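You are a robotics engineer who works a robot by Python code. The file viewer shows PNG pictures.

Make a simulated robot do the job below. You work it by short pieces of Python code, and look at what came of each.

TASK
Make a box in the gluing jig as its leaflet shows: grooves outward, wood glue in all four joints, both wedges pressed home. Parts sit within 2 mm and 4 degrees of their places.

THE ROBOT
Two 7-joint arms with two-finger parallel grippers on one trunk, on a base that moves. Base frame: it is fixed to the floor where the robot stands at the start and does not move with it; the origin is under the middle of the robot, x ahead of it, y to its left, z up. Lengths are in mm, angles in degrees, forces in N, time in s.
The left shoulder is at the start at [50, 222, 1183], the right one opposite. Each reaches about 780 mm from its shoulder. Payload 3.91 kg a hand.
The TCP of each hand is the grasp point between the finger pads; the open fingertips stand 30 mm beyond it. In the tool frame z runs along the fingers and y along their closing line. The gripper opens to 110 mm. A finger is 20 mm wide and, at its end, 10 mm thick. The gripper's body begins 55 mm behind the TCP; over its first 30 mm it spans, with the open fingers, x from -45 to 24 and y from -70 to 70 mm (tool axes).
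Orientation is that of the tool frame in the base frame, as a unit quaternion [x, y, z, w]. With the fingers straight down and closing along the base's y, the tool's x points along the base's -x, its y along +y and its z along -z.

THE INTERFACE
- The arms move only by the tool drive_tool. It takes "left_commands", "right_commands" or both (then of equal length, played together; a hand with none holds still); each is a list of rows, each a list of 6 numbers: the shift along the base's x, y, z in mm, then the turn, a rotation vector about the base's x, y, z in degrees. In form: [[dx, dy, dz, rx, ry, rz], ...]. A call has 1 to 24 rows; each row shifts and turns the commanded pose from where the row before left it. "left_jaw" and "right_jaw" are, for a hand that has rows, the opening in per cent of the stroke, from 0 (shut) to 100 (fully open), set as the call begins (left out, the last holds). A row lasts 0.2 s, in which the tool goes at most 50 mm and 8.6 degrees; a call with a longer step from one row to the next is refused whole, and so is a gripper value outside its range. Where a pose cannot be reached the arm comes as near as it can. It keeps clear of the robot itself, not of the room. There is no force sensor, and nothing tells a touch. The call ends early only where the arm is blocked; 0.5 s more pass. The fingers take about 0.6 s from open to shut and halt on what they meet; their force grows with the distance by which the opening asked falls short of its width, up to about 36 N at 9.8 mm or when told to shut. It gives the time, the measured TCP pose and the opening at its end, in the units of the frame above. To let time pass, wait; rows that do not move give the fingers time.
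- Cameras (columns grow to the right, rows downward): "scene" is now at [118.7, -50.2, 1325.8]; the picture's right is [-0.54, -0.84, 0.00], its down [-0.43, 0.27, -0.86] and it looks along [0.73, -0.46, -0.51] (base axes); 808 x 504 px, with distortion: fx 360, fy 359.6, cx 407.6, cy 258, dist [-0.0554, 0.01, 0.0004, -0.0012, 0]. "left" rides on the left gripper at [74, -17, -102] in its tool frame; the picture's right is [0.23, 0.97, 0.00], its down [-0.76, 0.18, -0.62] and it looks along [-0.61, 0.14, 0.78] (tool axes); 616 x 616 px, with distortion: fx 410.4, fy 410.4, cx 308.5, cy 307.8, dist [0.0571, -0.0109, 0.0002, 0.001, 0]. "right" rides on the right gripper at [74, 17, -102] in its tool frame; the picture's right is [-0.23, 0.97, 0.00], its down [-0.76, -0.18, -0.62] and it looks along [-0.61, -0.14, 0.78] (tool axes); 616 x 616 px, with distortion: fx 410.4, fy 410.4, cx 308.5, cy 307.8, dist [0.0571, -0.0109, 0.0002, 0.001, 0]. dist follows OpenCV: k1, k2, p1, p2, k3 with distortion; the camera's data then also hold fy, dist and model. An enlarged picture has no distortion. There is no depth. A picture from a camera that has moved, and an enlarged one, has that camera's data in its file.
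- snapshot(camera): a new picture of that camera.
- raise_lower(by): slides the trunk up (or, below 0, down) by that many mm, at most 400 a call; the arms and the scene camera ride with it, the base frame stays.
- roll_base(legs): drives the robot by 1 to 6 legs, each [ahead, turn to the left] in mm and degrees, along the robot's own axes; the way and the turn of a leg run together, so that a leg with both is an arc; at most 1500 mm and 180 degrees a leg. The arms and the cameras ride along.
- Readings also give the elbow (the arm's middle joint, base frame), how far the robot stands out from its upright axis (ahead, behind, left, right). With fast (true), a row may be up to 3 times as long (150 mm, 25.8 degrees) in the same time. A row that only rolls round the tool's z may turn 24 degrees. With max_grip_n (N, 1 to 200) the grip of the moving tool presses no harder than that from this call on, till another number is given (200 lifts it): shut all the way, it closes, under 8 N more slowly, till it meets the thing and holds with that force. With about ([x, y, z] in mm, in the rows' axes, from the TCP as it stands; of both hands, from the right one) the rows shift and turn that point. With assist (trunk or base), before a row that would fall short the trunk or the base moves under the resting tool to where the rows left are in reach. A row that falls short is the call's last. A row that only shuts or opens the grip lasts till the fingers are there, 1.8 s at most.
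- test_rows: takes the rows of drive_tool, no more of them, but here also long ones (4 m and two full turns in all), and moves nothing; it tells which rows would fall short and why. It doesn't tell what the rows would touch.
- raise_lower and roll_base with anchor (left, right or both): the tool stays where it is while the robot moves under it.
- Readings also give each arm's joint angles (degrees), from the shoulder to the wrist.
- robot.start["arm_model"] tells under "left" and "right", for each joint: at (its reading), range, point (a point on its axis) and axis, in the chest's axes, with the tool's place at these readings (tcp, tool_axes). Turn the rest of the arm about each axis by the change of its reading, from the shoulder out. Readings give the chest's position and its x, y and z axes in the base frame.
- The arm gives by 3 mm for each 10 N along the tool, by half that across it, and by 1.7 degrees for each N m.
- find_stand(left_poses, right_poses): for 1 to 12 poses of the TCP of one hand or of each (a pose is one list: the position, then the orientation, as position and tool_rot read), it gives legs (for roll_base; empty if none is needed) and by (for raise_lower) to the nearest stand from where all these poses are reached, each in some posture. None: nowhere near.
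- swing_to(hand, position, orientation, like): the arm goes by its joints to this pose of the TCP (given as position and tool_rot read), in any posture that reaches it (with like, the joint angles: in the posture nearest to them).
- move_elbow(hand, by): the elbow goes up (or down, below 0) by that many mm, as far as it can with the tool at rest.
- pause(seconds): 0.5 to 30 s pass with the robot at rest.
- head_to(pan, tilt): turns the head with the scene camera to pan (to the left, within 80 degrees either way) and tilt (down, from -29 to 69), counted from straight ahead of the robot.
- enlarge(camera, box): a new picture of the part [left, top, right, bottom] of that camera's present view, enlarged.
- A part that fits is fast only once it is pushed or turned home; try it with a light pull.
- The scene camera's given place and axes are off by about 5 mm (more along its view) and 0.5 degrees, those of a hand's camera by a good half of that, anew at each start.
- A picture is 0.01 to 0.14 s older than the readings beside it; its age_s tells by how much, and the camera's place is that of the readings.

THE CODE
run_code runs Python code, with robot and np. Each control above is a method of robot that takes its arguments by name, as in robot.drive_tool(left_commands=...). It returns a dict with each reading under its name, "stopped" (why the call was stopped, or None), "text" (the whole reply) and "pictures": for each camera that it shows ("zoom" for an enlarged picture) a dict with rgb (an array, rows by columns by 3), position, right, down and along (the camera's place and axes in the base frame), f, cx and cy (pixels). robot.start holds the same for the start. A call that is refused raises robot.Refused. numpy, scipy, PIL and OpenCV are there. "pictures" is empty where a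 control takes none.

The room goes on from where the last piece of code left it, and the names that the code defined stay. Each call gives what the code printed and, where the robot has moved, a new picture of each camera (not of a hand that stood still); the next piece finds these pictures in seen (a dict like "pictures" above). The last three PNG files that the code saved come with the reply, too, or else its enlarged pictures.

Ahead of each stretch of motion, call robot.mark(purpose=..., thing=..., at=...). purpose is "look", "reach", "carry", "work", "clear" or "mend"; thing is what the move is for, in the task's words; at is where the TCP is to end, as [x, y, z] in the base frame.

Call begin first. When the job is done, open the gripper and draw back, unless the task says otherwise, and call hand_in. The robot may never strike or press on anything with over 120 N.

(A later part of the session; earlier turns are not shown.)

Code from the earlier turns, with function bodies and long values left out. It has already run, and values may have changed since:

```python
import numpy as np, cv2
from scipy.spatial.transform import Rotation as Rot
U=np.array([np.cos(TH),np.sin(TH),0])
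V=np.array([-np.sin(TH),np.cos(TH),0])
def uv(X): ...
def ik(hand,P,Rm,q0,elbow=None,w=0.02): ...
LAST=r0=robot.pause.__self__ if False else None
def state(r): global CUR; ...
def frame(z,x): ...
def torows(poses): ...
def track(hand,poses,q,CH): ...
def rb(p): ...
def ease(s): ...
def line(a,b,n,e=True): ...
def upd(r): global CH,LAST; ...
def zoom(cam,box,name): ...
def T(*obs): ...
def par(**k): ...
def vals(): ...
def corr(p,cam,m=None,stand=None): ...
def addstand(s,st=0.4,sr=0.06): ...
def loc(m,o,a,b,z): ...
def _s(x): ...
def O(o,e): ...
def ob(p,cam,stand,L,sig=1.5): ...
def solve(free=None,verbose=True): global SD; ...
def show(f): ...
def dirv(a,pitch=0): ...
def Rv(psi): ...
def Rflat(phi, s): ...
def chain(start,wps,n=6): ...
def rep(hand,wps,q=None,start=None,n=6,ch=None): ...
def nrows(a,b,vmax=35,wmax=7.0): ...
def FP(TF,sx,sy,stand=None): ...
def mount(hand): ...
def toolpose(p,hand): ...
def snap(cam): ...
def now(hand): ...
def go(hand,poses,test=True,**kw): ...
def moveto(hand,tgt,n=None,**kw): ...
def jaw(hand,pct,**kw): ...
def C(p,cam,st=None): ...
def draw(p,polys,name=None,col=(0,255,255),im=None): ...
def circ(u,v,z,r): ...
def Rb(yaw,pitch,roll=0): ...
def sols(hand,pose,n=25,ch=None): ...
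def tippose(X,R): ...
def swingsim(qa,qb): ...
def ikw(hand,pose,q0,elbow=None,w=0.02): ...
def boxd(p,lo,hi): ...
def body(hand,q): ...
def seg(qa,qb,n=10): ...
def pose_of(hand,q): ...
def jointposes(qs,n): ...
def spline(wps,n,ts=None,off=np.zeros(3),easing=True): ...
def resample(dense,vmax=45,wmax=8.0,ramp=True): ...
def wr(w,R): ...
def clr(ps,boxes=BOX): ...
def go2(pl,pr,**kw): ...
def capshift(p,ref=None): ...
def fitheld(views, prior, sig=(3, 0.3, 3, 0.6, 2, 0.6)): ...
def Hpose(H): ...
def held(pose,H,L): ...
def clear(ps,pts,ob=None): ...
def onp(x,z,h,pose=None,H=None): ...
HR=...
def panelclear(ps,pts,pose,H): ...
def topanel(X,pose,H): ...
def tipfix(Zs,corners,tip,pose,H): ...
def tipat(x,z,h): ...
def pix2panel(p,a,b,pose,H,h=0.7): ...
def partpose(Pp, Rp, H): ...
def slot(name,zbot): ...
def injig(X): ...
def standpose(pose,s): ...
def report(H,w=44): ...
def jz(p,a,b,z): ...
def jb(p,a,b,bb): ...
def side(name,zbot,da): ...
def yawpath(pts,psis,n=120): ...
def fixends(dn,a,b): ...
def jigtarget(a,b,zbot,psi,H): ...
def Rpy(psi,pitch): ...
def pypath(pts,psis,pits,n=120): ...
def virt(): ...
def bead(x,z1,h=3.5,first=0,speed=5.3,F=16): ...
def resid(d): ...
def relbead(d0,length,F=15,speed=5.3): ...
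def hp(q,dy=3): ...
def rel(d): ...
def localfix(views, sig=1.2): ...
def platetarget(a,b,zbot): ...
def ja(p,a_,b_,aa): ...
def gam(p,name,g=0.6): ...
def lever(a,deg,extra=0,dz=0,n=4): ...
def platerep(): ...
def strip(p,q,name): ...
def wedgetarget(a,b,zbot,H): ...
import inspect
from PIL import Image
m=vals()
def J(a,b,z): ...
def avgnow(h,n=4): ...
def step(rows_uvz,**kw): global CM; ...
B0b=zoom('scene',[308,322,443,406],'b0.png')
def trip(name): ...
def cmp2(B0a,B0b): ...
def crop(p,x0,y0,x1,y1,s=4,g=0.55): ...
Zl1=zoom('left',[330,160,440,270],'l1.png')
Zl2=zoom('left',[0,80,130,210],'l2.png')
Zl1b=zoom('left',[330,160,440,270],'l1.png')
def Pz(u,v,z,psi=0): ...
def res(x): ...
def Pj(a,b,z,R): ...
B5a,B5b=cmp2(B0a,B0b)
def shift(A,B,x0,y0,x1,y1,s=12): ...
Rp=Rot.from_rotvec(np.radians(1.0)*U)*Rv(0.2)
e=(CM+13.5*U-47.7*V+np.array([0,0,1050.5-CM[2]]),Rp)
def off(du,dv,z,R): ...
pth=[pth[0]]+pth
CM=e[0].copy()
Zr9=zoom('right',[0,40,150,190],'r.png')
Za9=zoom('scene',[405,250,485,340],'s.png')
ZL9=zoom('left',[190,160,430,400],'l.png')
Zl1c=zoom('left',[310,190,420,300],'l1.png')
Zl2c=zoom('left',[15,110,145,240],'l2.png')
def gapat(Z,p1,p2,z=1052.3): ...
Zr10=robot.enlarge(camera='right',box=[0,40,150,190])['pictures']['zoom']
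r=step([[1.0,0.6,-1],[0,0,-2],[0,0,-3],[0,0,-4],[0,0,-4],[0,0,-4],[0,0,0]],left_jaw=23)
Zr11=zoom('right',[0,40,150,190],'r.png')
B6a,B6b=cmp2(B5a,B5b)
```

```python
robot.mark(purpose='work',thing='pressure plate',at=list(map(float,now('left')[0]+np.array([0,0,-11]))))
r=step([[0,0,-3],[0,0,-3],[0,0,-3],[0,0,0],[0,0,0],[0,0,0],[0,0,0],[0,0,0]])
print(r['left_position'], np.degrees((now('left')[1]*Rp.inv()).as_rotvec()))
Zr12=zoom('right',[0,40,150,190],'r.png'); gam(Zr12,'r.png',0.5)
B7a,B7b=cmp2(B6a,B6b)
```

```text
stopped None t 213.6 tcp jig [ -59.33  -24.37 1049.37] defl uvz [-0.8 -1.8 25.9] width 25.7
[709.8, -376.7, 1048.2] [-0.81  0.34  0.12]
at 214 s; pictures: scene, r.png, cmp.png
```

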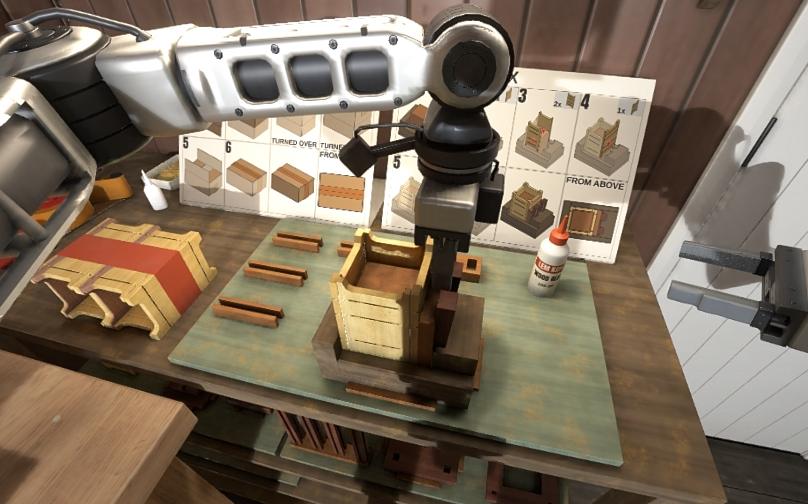

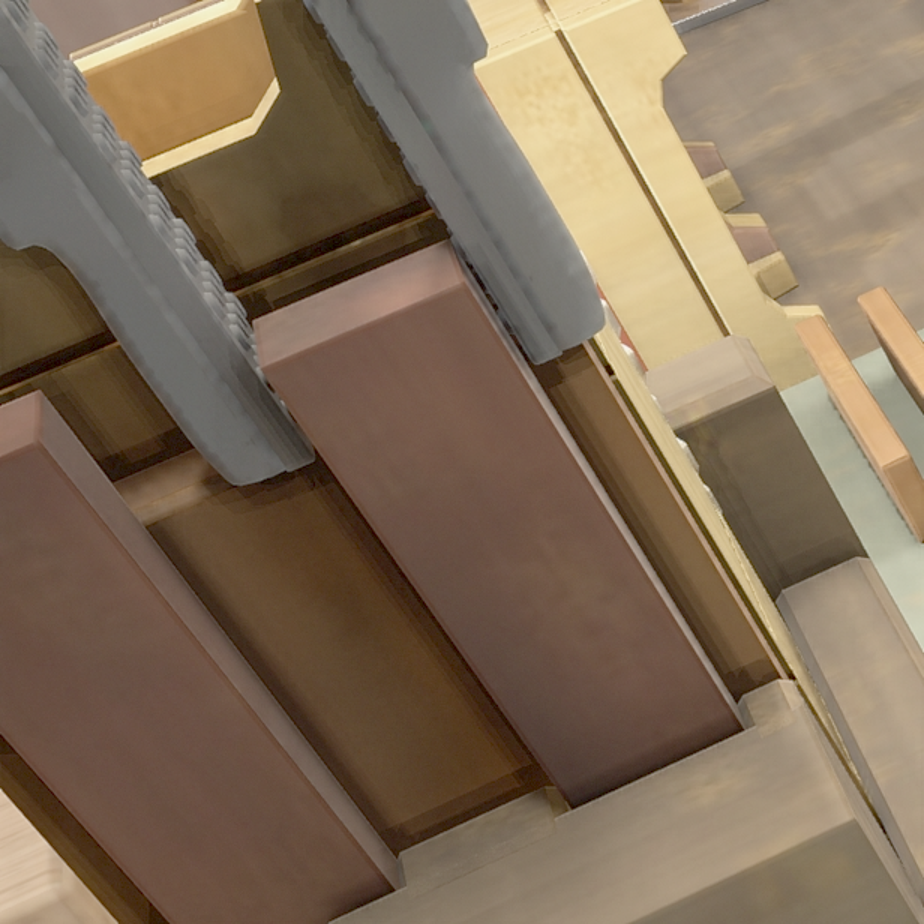

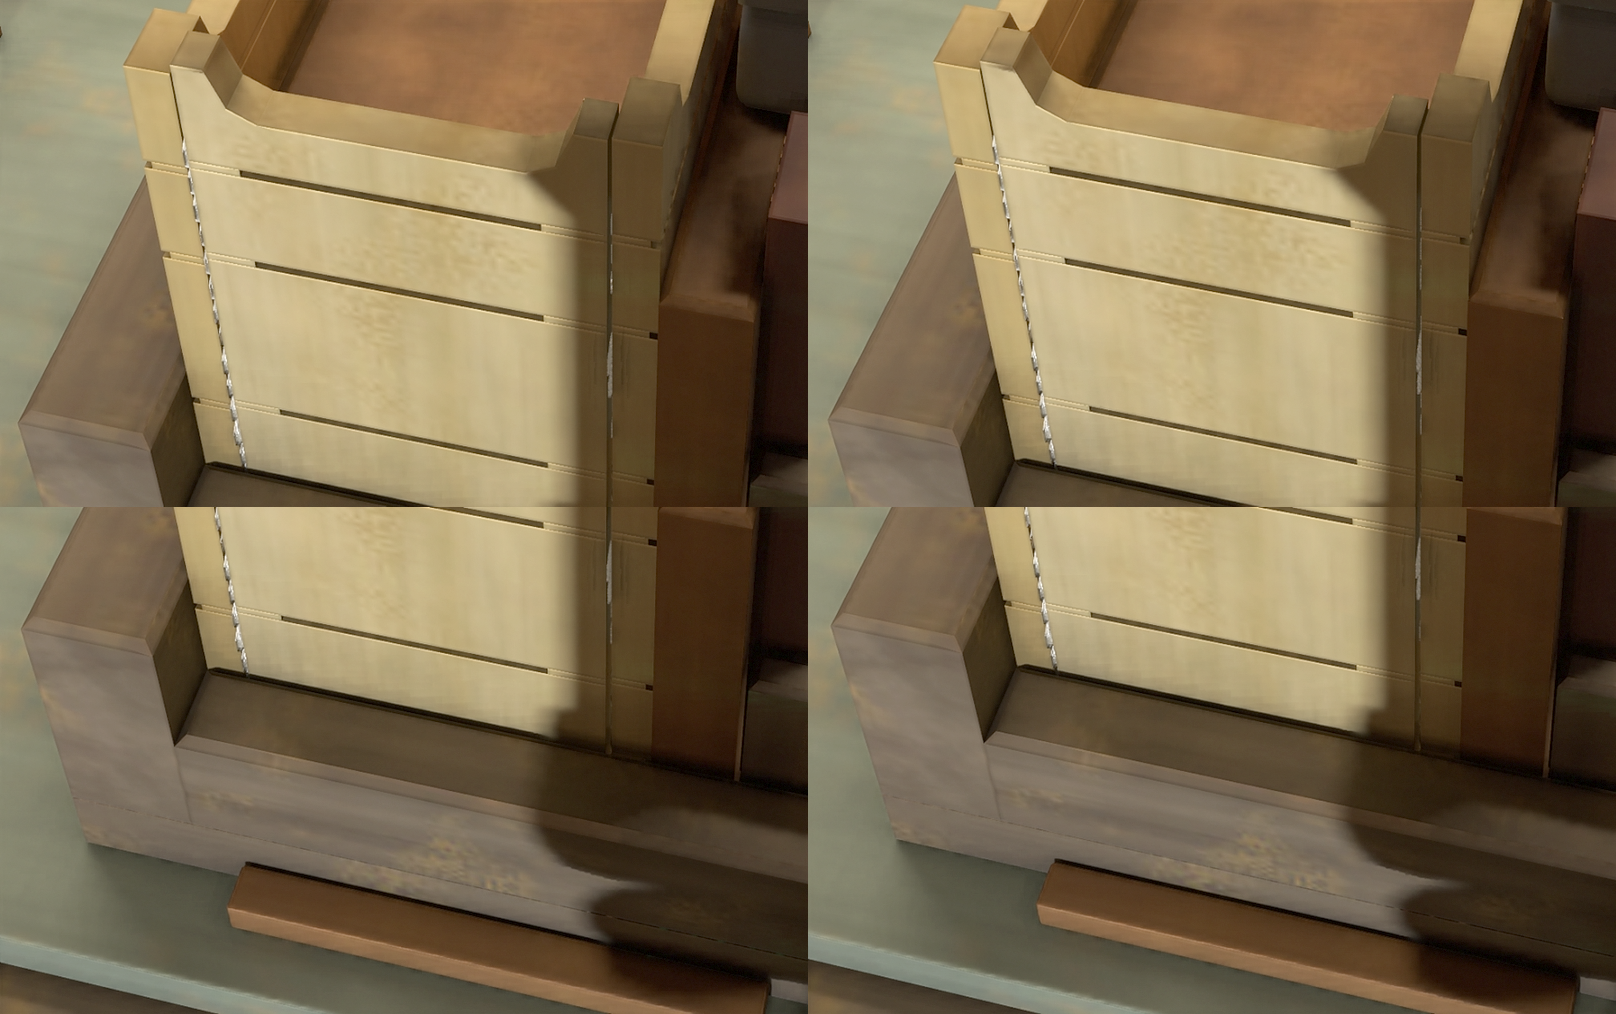

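```python
for nm,bx in dict(wedge1=(150,230,200,275),plateTop=(60,320,100,352),groove=(140,165,200,200),groove2=(372,232,400,262),tooth=(465,440,520,495),midtooth=(250,545,300,590)).items():
    try: print(nm,shift(Zr10,Zr12,*bx,s=26))
    except Exception as ex: print(nm,ex)
im=np.hstack([crop(Zr10,0,100,450,520,2,0.5),crop(Zr12,0,100,450,520,2,0.5)]); Image.fromarray(im).save('c1.png')
im=np.hstack([crop(B0b,570,130,808,330,3),crop(B7b,570,115,808,315,3)]); Image.fromarray(im).save('c3.png')
```

```text
wedge1 [23.01 -1.12  0.75]
plateTop [23.6  -0.82  0.88]
groove [24.04 -2.    0.95]
groove2 [20.02 -1.14  0.95]
tooth [18.   -2.29  0.93]
midtooth [19.88 -3.05  0.99]
at 214 s; pictures: c1.png, c3.png
```

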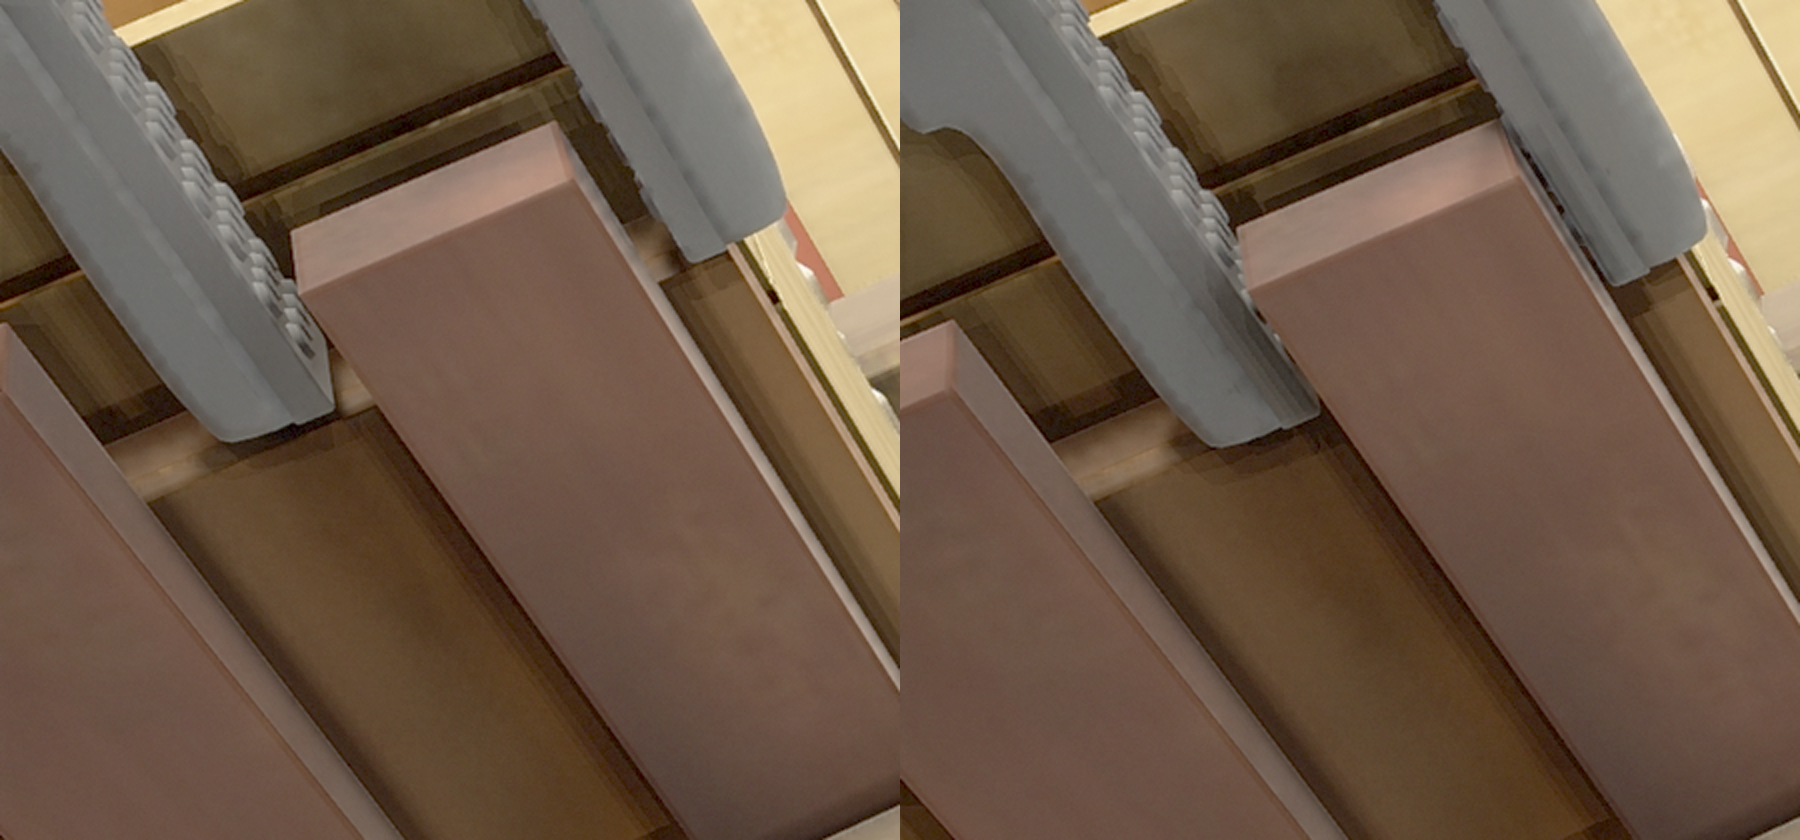

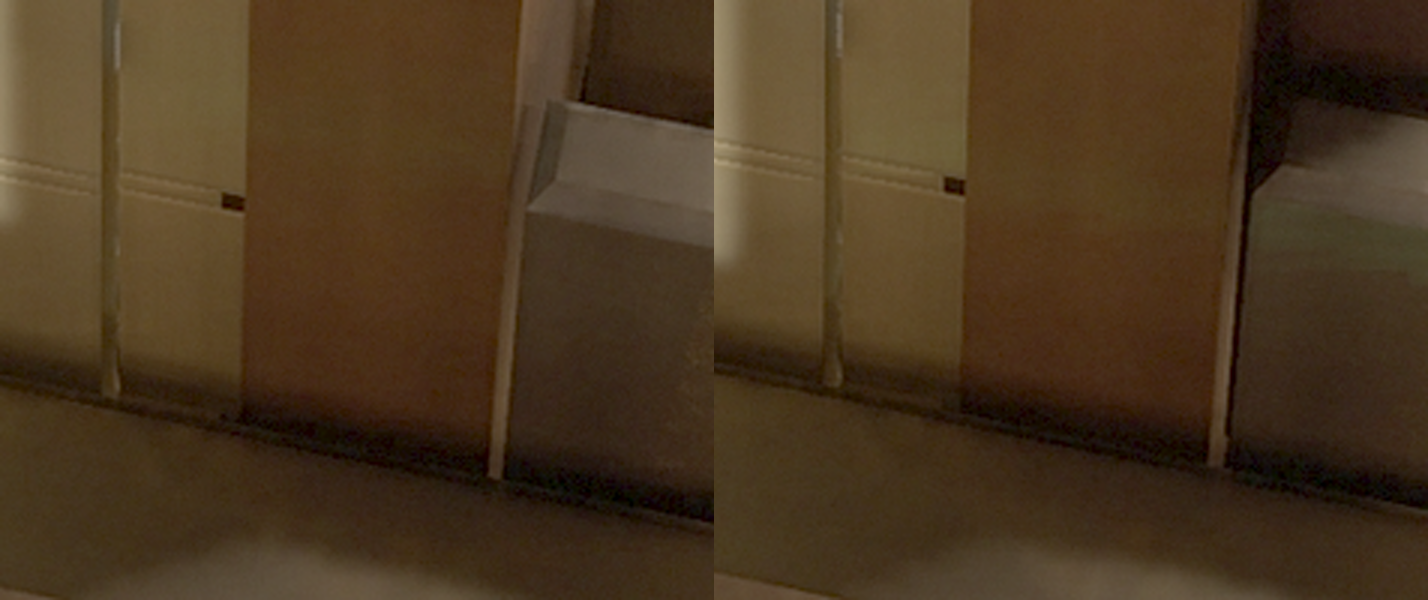

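```python
robot.mark(purpose='mend',thing='front panel',at=list(map(float,loc(m,'J',-47.5,37,1085))))
r=step([[0,0,10],[0,0,12],[0,0,12],[0,0,10]])
s=(CM.copy(),Rp)
bias=np.array([0.4,1.6])
e=(loc(m,'J',-47.5+bias[0],37+bias[1],1085.5),Rv(0.2))
wps=[s,(loc(m,'J',-58,-18,1088),Rp),(loc(m,'J',-52,12,1097),Rv(0.2)),(loc(m,'J',-47.5,36,1094),Rv(0.2)),e]
pth=resample(spline(wps,20),16,8)
for p in pth: print(np.round(injig(p[0]),1))
r=go('left',pth,left_jaw=0); CM=e[0].copy()
Za10=zoom('scene',[375,250,455,340],'s.png'); gam(Za10,'s.png',0.6)
ZL10=zoom('left',[190,130,430,370],'l.png'); gam(ZL10,'l.png',0.7)
B8a,B8b=cmp2(B6a,B6b)
```

```text
stopped None t 214.9 tcp jig [ -59.96  -23.91 1065.8 ] defl uvz [-1.4 -1.3 -1.7] width 25.8
[ -58.5  -22.6 1067.5]
[ -58.5  -22.1 1074.8]
[ -57.9  -17.6 1088.4]
[ -55.4   -4.7 1094.5]
[ -52.5    9.3 1096.9]
[ -49.8   23.6 1096.4]
[ -47.4   36.8 1092.5]
[ -47.1   38.6 1085.5]
left at [ 811.24  -12.96 1085.07] err [-1.11 -0.95 -0.43] roterr [-0.01 -0.1   0.07] w 0.0 q [102.  28. -83. 115. 104. -97.  -1.] t 216.9
at 217 s; pictures: scene, left, s.png, l.png, cmp.png
```

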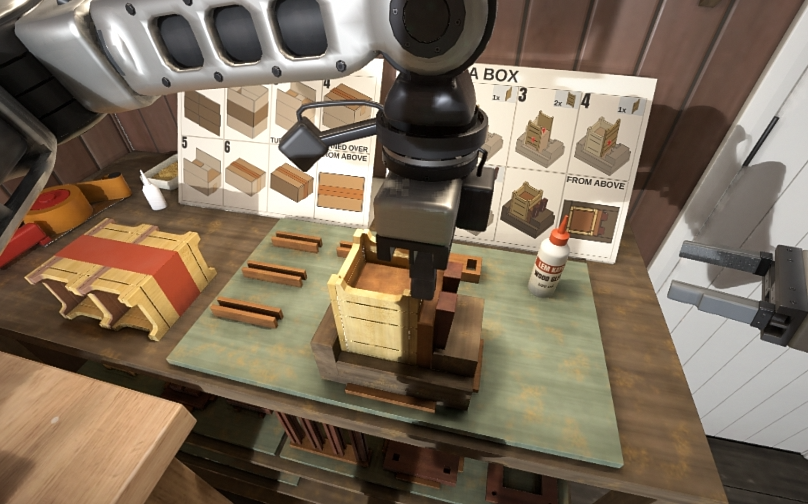

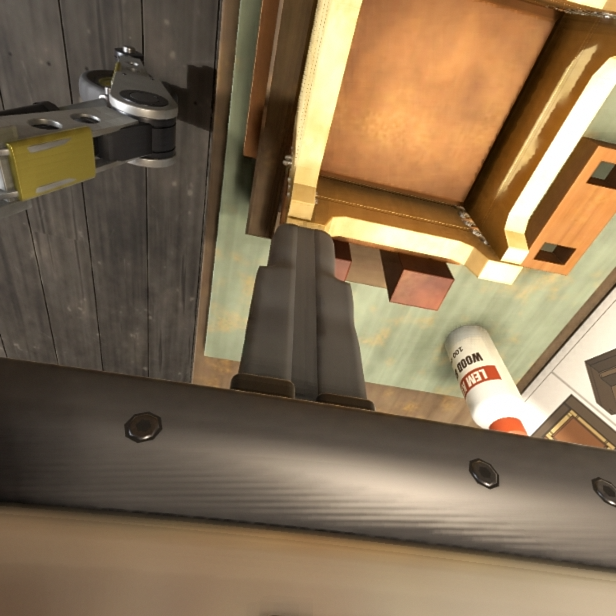

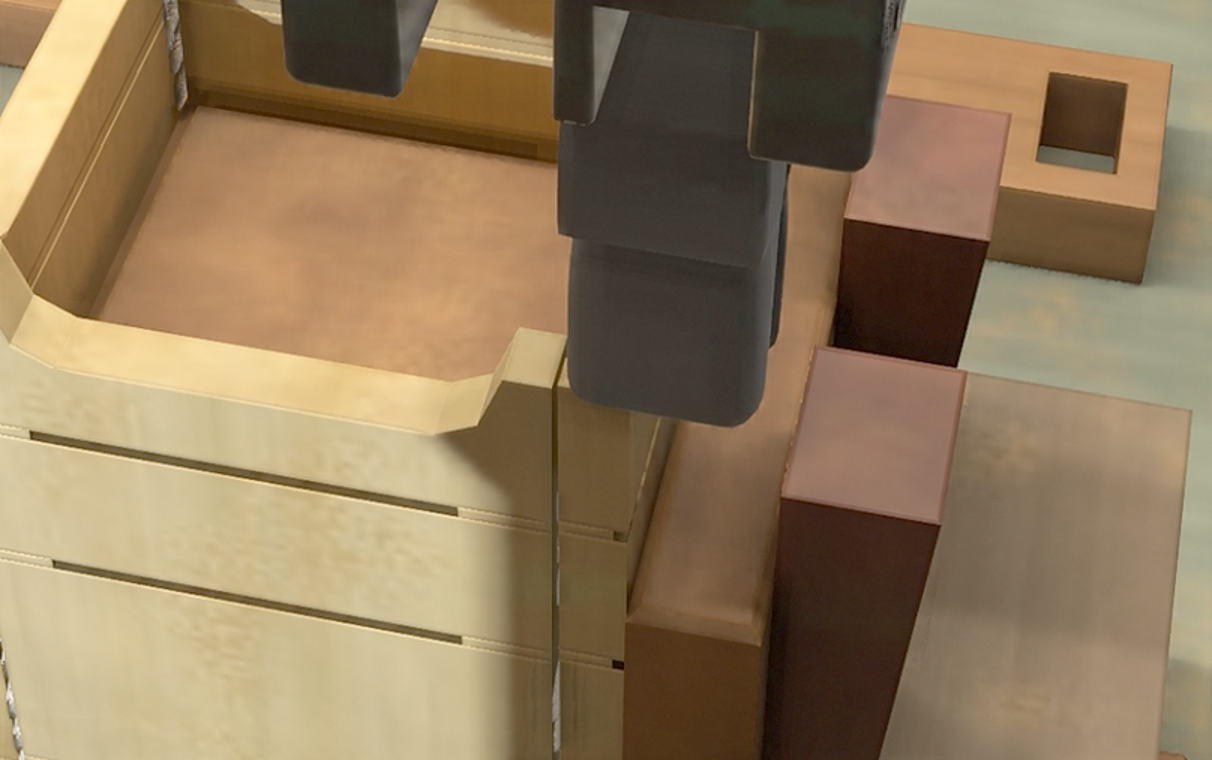

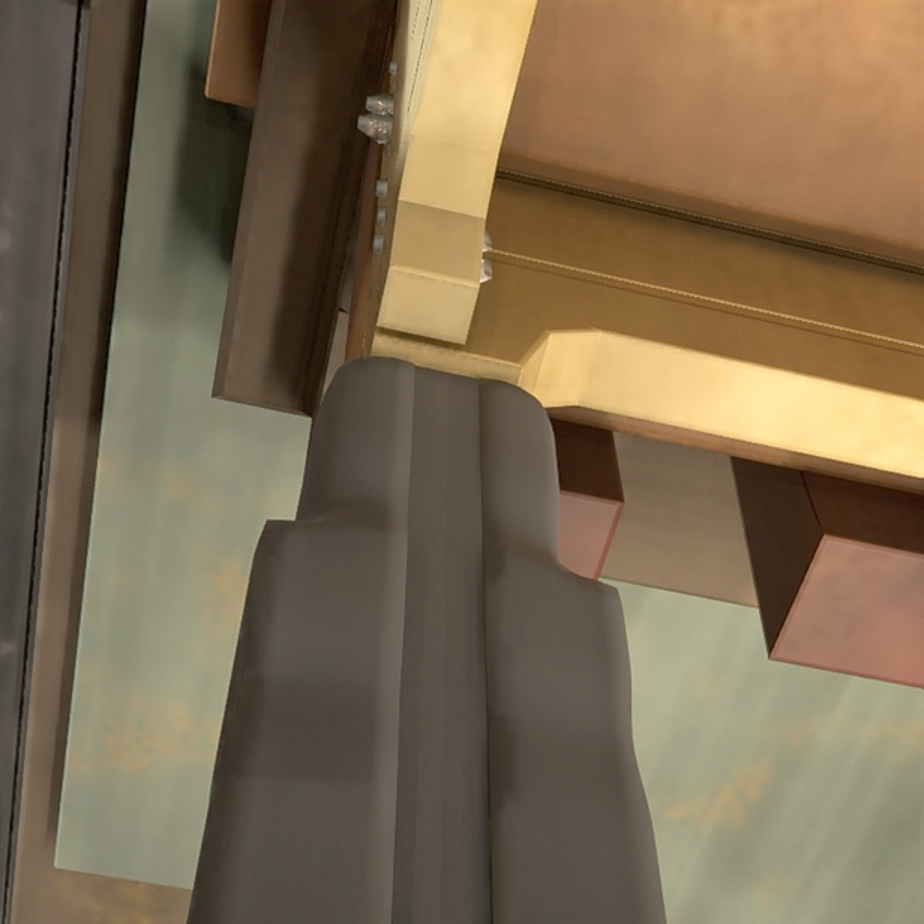

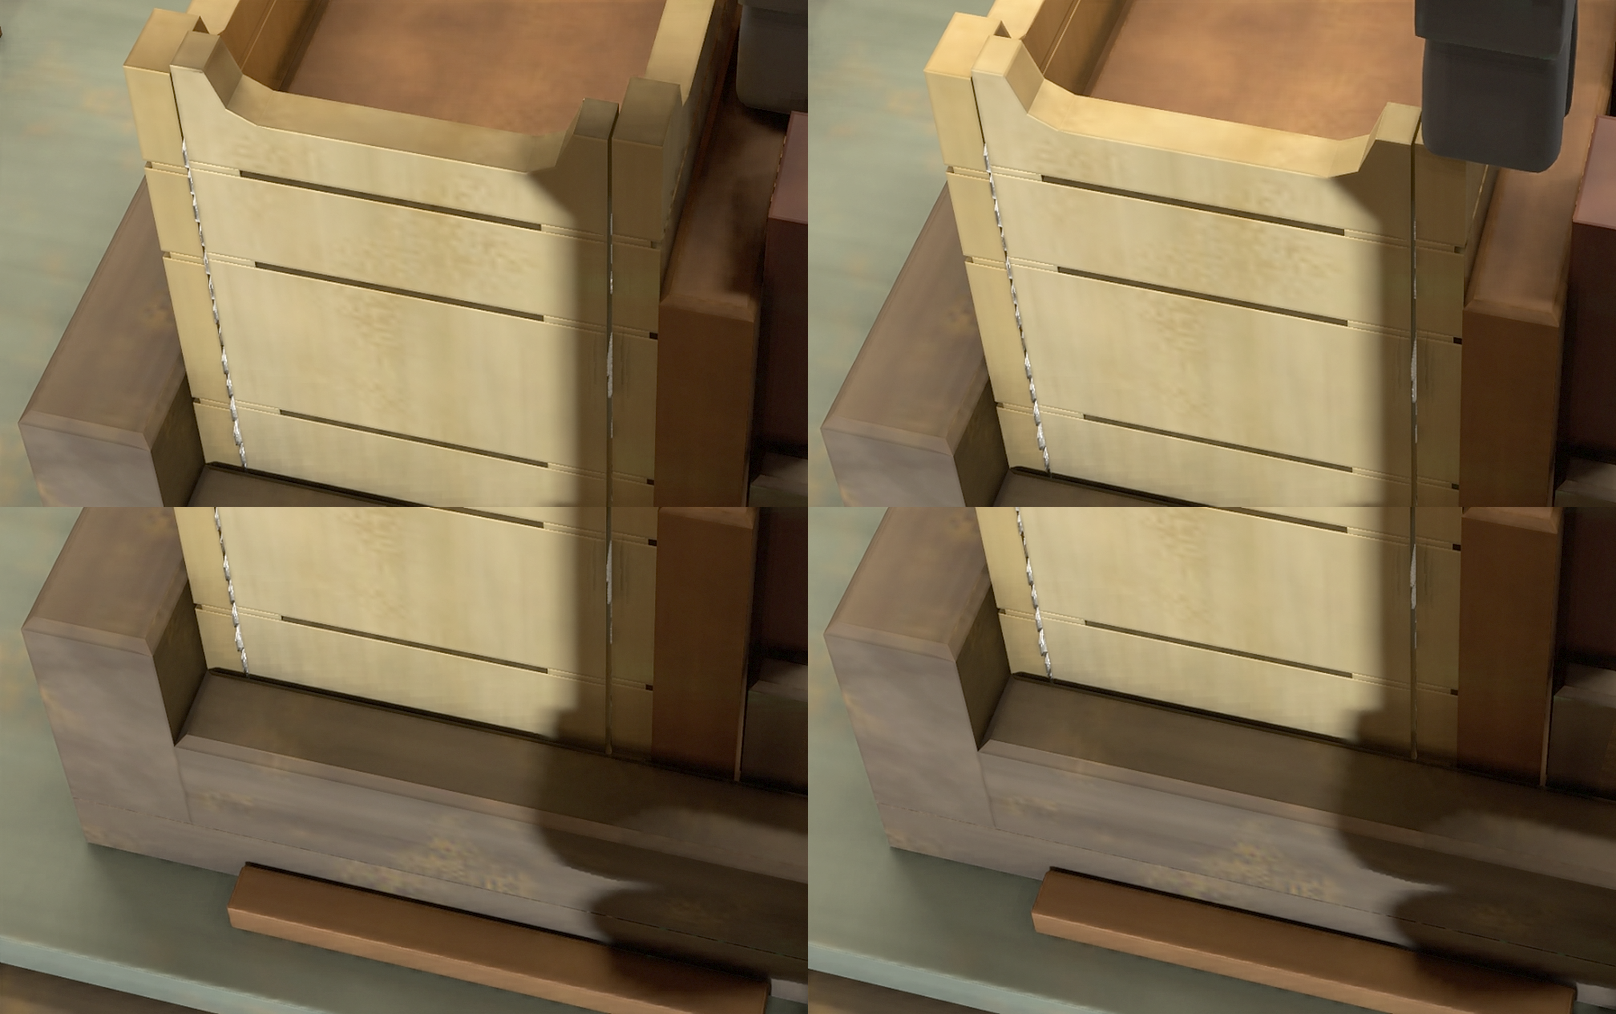

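```python
ZL11=snap('left')
robot.mark(purpose='mend',thing='front panel',at=list(map(float,loc(m,'J',-47.5,37,1081))))
r=step([[0.7,0,-2],[0,0,-3],[0,0,-4],[0,0,-5],[0,0,-5],[0,0,-4],[0,0,-3],[0,0,0],[0,0,0],[0,0,0],[0,0,0]])
print(r['left_position'], np.degrees((now('left')[1]*Rv(0.2).inv()).as_rotvec()))
B9a,B9b=cmp2(B8a,B8b)
im=np.hstack([crop(B8a,570,90,770,507,3),crop(B9a,570,90,770,507,3)]); Image.fromarray(im).save('c1.png')
im=np.hstack([crop(B8a,100,0,290,507,3),crop(B9a,104,0,294,507,3)]); Image.fromarray(im).save('c2.png')
```

```text
stopped None t 219.2 tcp jig [ -49.56   37.29 1084.02] defl uvz [-3.2 -1.3 24.5] width 0.0
[743.0, -322.4, 1084.6] [-0.92  0.31 -0.02]
at 219 s; pictures: scene, cmp.png, c1.png, c2.png
```

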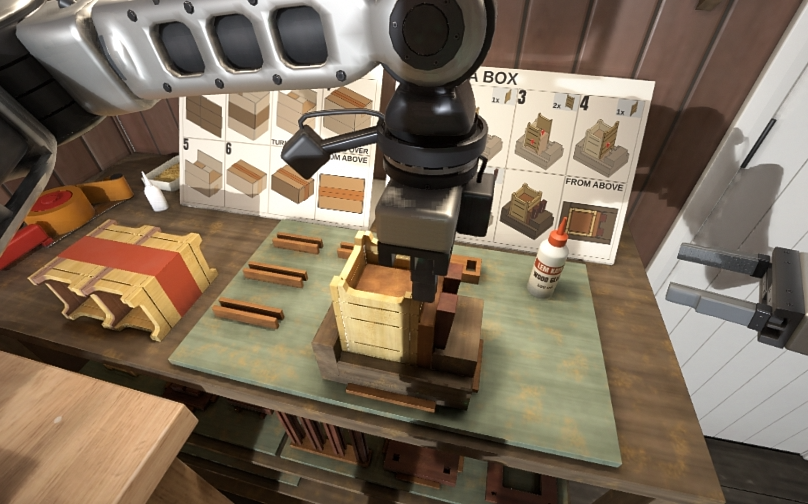

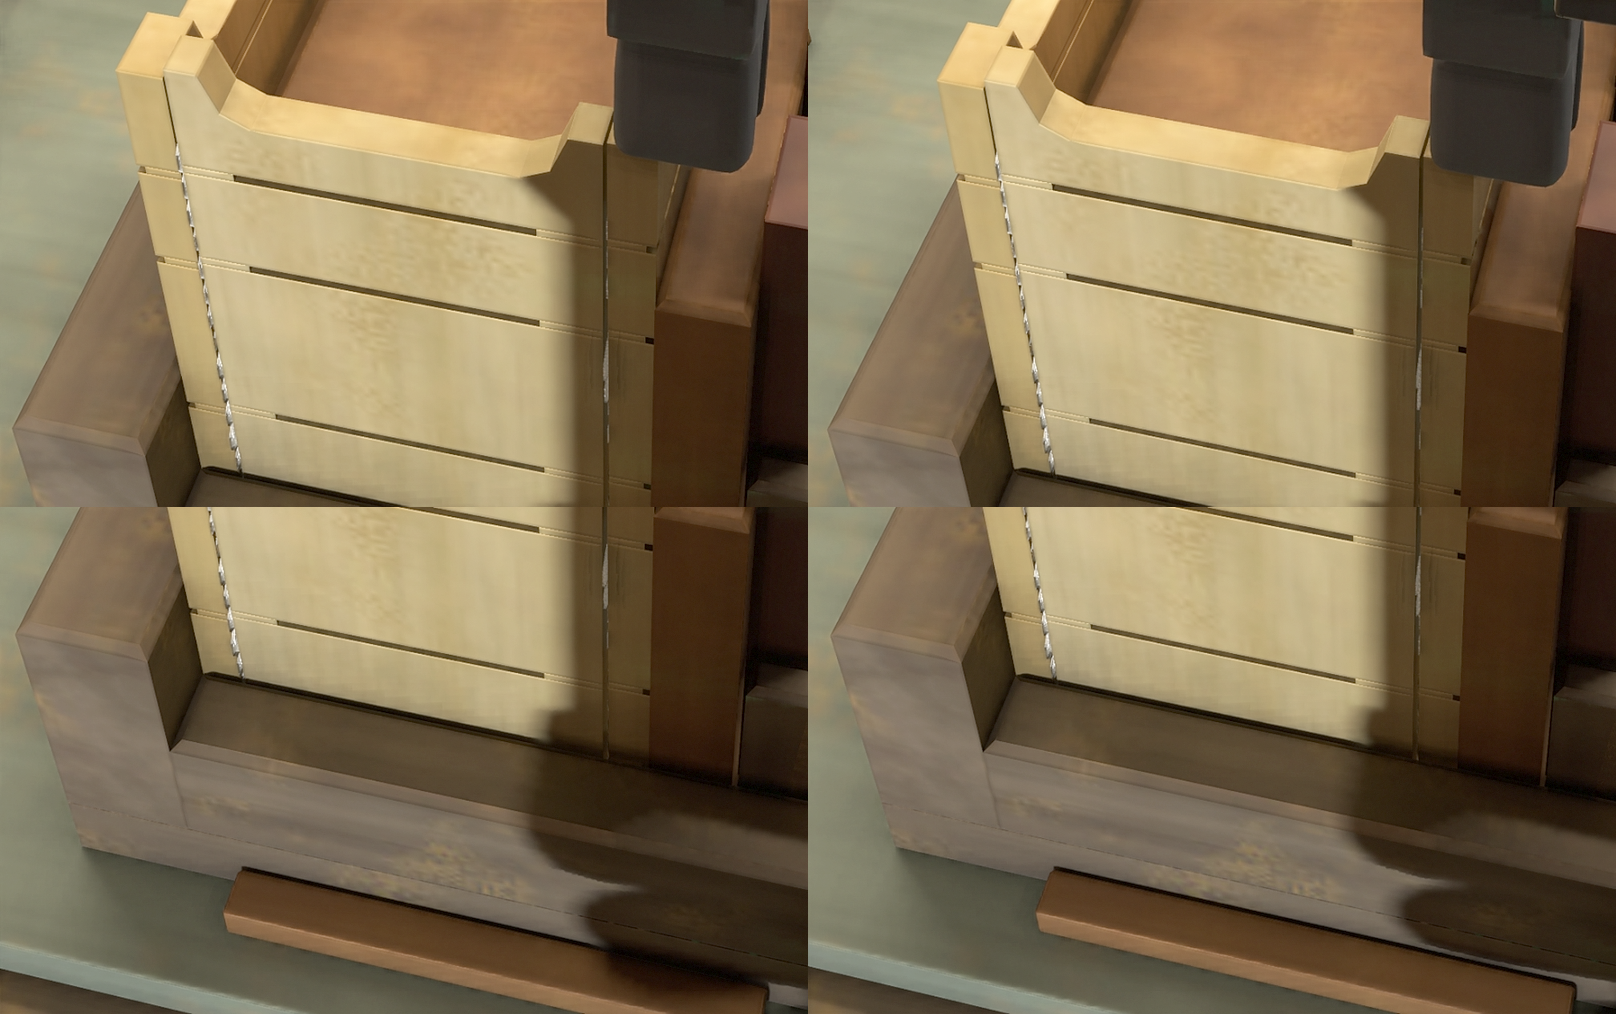

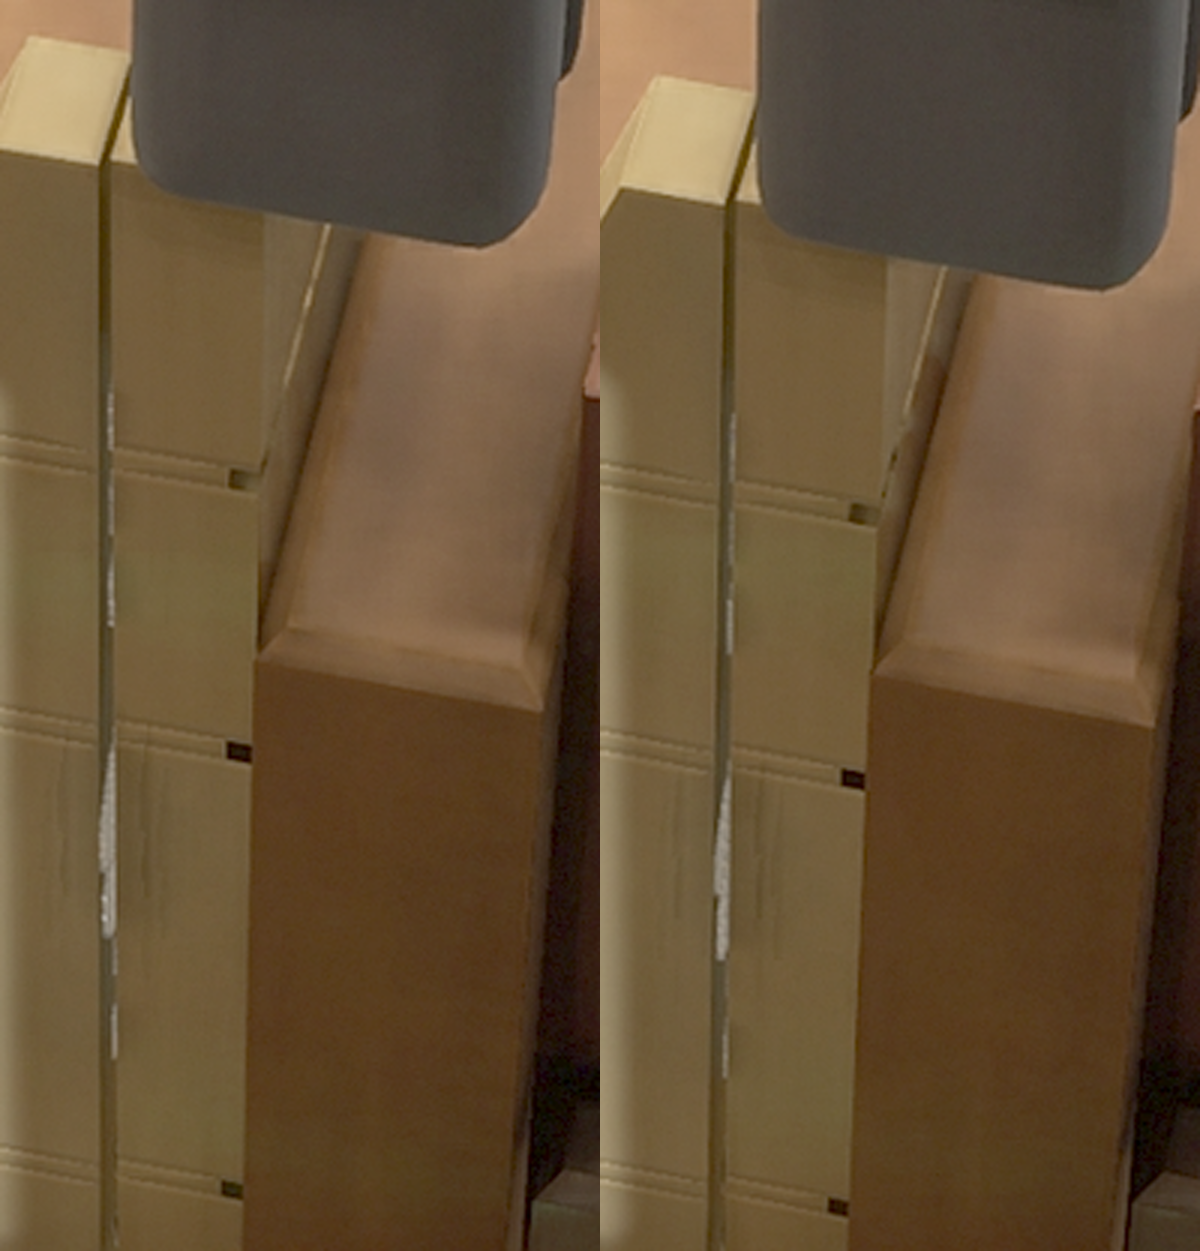

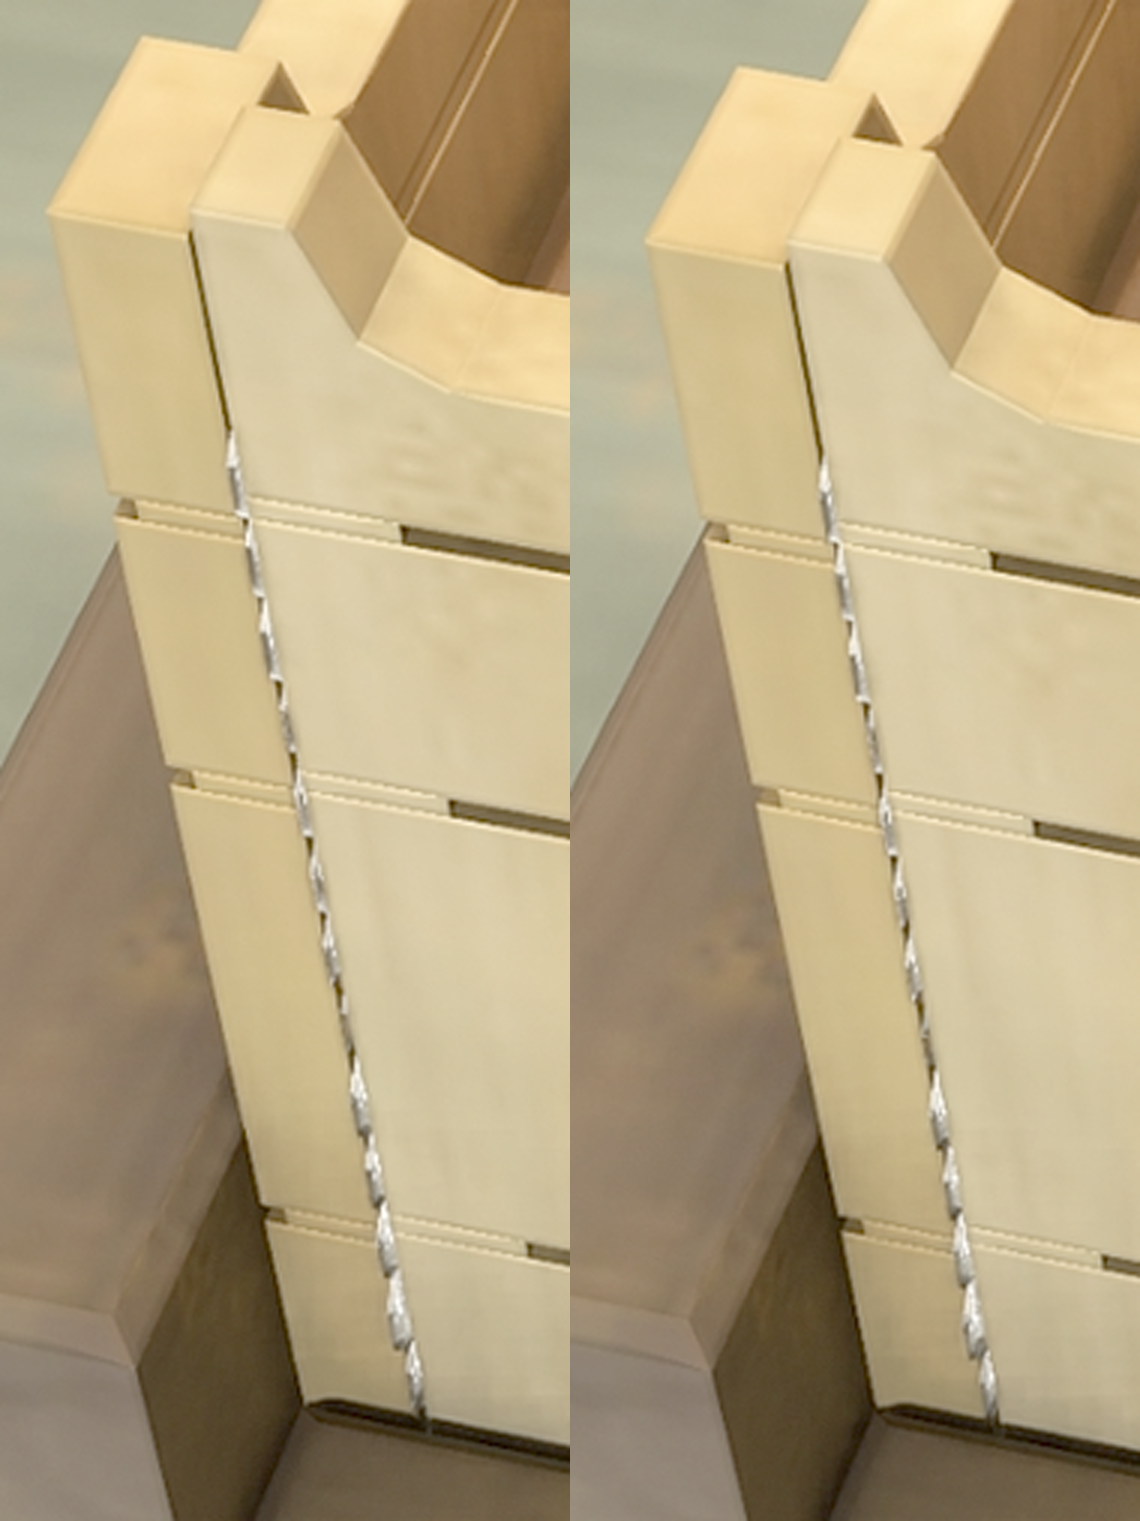

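```python
PR,RR=now('right')
M=RR.as_matrix()
def inuv(x): return np.round([x@U,x@V,x[2]],2)
print(uv(PR),injig(PR),'x',inuv(M[:,0]),'y',inuv(M[:,1]),'z',inuv(M[:,2]))
print(LAST['right_joint angles'],LAST['right_gripper_width'],LAST['trunk travel left (down, up)'],LAST['chest position'])
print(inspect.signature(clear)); print(type(HR),np.array(HR).shape, np.array(HR).min(0),np.array(HR).max(0))
# block rear edge
Zs=zoom('scene',[420,290,500,400],'s.png'); gam(Zs,'s.png',0.5)
Sr=snap('right'); gam(Sr,'r.png')
```

```text
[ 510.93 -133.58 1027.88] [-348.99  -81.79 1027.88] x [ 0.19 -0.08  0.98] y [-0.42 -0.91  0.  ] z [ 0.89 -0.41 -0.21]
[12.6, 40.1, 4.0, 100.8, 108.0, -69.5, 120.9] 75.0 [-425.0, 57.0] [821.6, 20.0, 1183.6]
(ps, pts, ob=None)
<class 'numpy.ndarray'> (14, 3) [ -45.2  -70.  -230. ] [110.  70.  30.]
at 219 s; pictures: s.png, r.png
```

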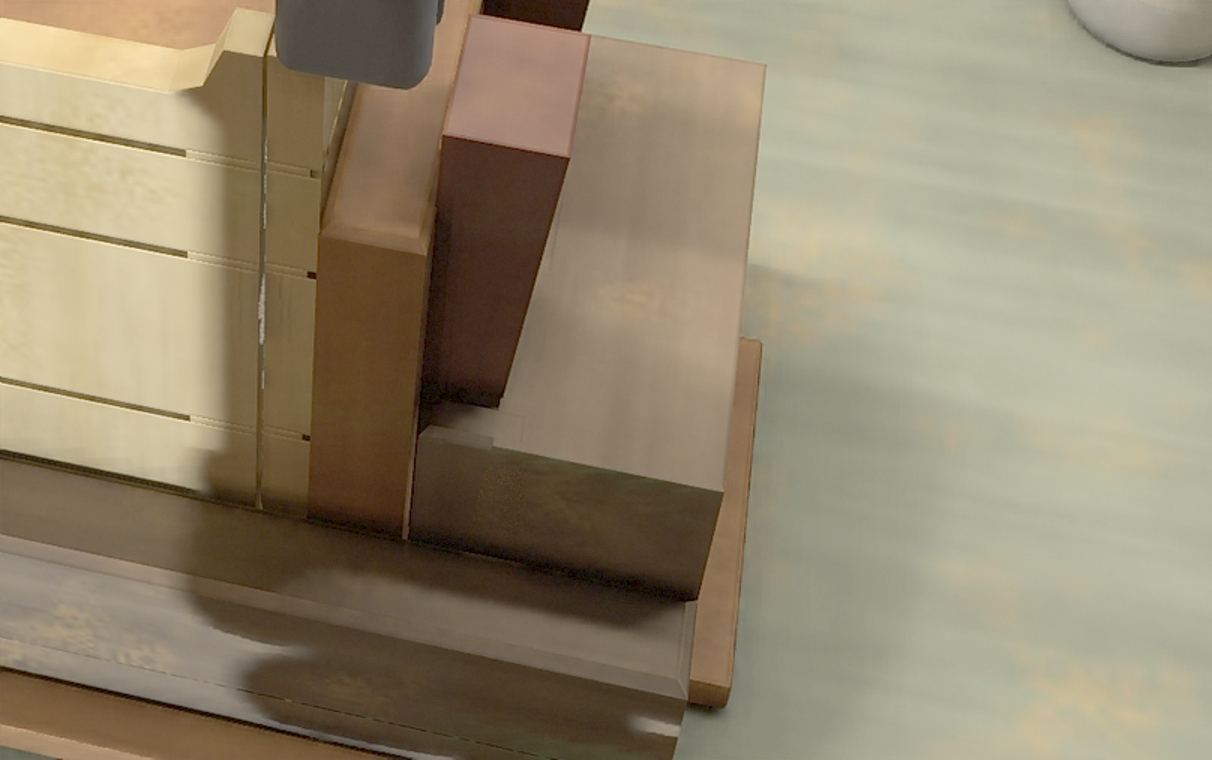

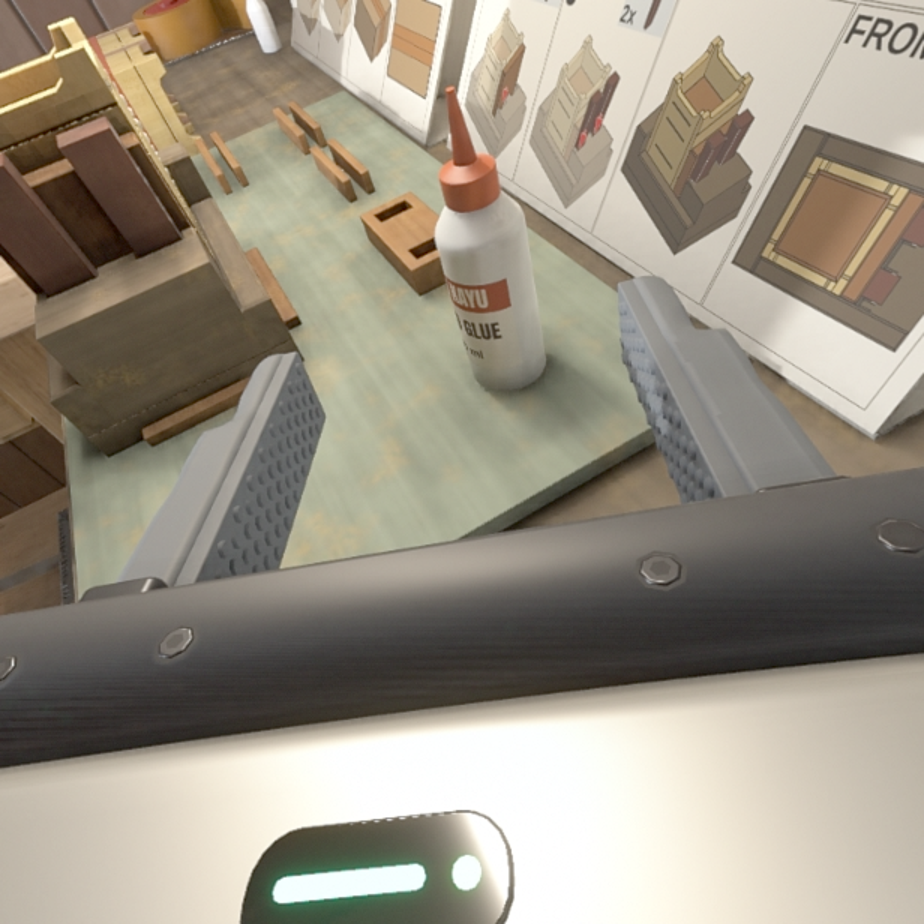

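```python
p=C(Zs,'scene')
print(jz(p,722/1.5,490/1.5,972.0),jz(p,766/1.5,65/1.5,972.0))
def Rside(yaw,pit):
    y=np.radians(yaw+0.22); q=np.radians(pit)
    h=np.cos(y)*U+np.sin(y)*V
    z=np.cos(q)*h-np.sin(q)*np.array([0,0,1.]); x=np.sin(q)*h+np.cos(q)*np.array([0,0,1.])
    return Rot.from_matrix(np.column_stack([x,np.cross(z,x),z]))
RS=Rside(0,12)
PRm=np.mean([now('right')[0],np.array(LAST['right_position'])],0)
print(uv(PRm), np.degrees((Rside(-25,12)*RR.inv()).as_rotvec()))
eR=(loc(m,'J',-115,0,993),RS)
wR=[(PRm,RR),(loc(m,'J',-260,-30,1022),Rside(-10,12)),(loc(m,'J',-160,-2,1006),Rside(-1,12)),eR]
eL=(loc(m,'J',-72.6,24.8,1041.5),Rv(0.2))
wL=[(CM.copy(),Rv(0.2)),(CM+np.array([0,0,27]),Rv(0.2)),(loc(m,'J',-60,31,1092),Rv(0.2)),(loc(m,'J',-72,25,1072),Rv(0.2)),eL]
def sample(dense,n):
    d=np.r_[0,np.cumsum([np.linalg.norm(b[0]-a[0])+1e-6 for a,b in zip(dense[:-1],dense[1:])])]
    t=np.linspace(0,1,n+1); t=0.5*t+0.5*(3*t**2-2*t**3)
    out=[]
    for x in t*d[-1]:
        i=min(np.searchsorted(d,x,side='right')-1,len(dense)-2); f=(x-d[i])/(d[i+1]-d[i])
        out.append((dense[i][0]*(1-f)+dense[i+1][0]*f, Rot.from_rotvec(f*(dense[i+1][1]*dense[i][1].inv()).as_rotvec())*dense[i][1]))
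    return out
pR_=sample(spline(wR,20),10); pL_=sample(spline(wL,20),10)
for a,b in zip(pL_,pR_): print(np.round(injig(a[0]),1),np.round(injig(b[0]),1))
print(clear(pR_,HR))
t=robot.test_rows(left_commands=torows(pL_),right_commands=torows(pR_)); print(t['text'])
```

```text
[-109.61   44.17  972.  ] [-109.95  -44.26  972.  ]
[ 511.44 -134.43 1029.04] [ 0.16  0.03 -0.16]
[ -46.4   38.6 1059.5] [-348.5  -82.6 1029. ]
[ -46.4   38.6 1065.9] [-335.4  -72.8 1028.5]
[ -46.4   38.6 1074.7] [-316.9  -60.1 1027.3]
[ -46.4   38.6 1085.2] [-293.7  -46.2 1025.3]
[ -54.5   34.  1090.9] [-266.7  -32.9 1022.7]
[ -64.5   28.7 1089.1] [-237.3  -21.6 1019.3]
[ -70.4   25.8 1078.7] [-207.2  -12.8 1014.9]
[ -72.2   24.9 1067.2] [-178.2   -5.8 1009.8]
[ -72.5   24.8 1056.7] [-152.2   -0.8 1004.2]
[ -72.6   24.8 1047.9] [-130.6    0.3  998. ]
[ -72.6   24.8 1041.5] [-115.   -0.  993.]
{'jig': 7, 'wedges': 106, 'shelf': 260, 'lamp': 243, 'boxes': 376, 'bench': 348, 'fence': 131, 'block': 5, 'box': 41, 'bottle': 63, 'plate': 23}
every row is in reach
at 219 s; pictures: scene
```

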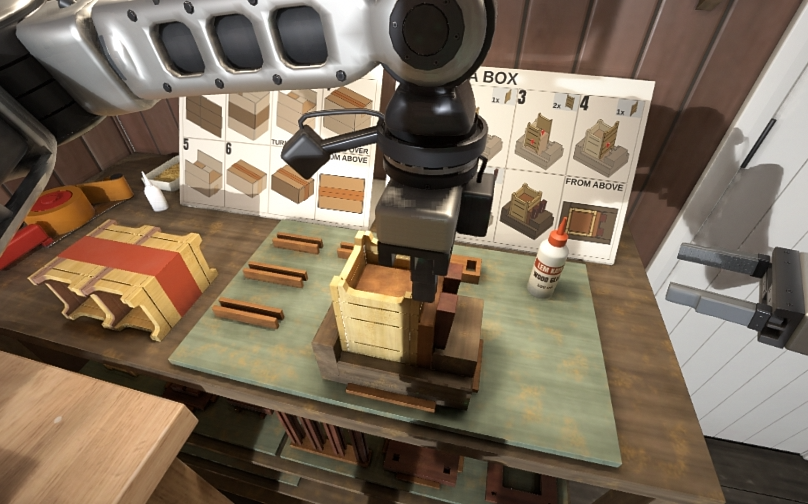

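```python
Lp=[(CM.copy(),Rv(0.2)),(loc(m,'J',-72.6,24.8,1090),Rv(0.2)),eL,(loc(m,'J',-72.6,-23,1075),Rv(0.2)),(loc(m,'J',-72.6,-23,1042),Rv(0.2)),(loc(m,'J',-72.6,-23,1100),Rv(0.2)),(loc(m,'J',-1,0,1100),Rv(0.2)),(loc(m,'J',-1,0,1040),Rv(0.2)),(loc(m,'J',-1,0,1092),Rv(0.2)),(loc(m,'J',-1,0,1092),Rv(0.2)),(loc(m,'J',-1,0,1092),Rv(0.2))]
eR2=(loc(m,'J',-115,0,985),RS); gP=(loc(m,'J',-80,0,1006),RS)
Rp_=[(PRm,RR),eR,eR2,eR2,eR2,eR2,eR2,eR2,eR2,gP,(gP[0]+np.array([0,0,-14]),RS)]
t=robot.test_rows(left_commands=torows(Lp),right_commands=torows(Rp_)); print(t['text'])
```

```text
every row is in reach
at 219 s; pictures: scene
```

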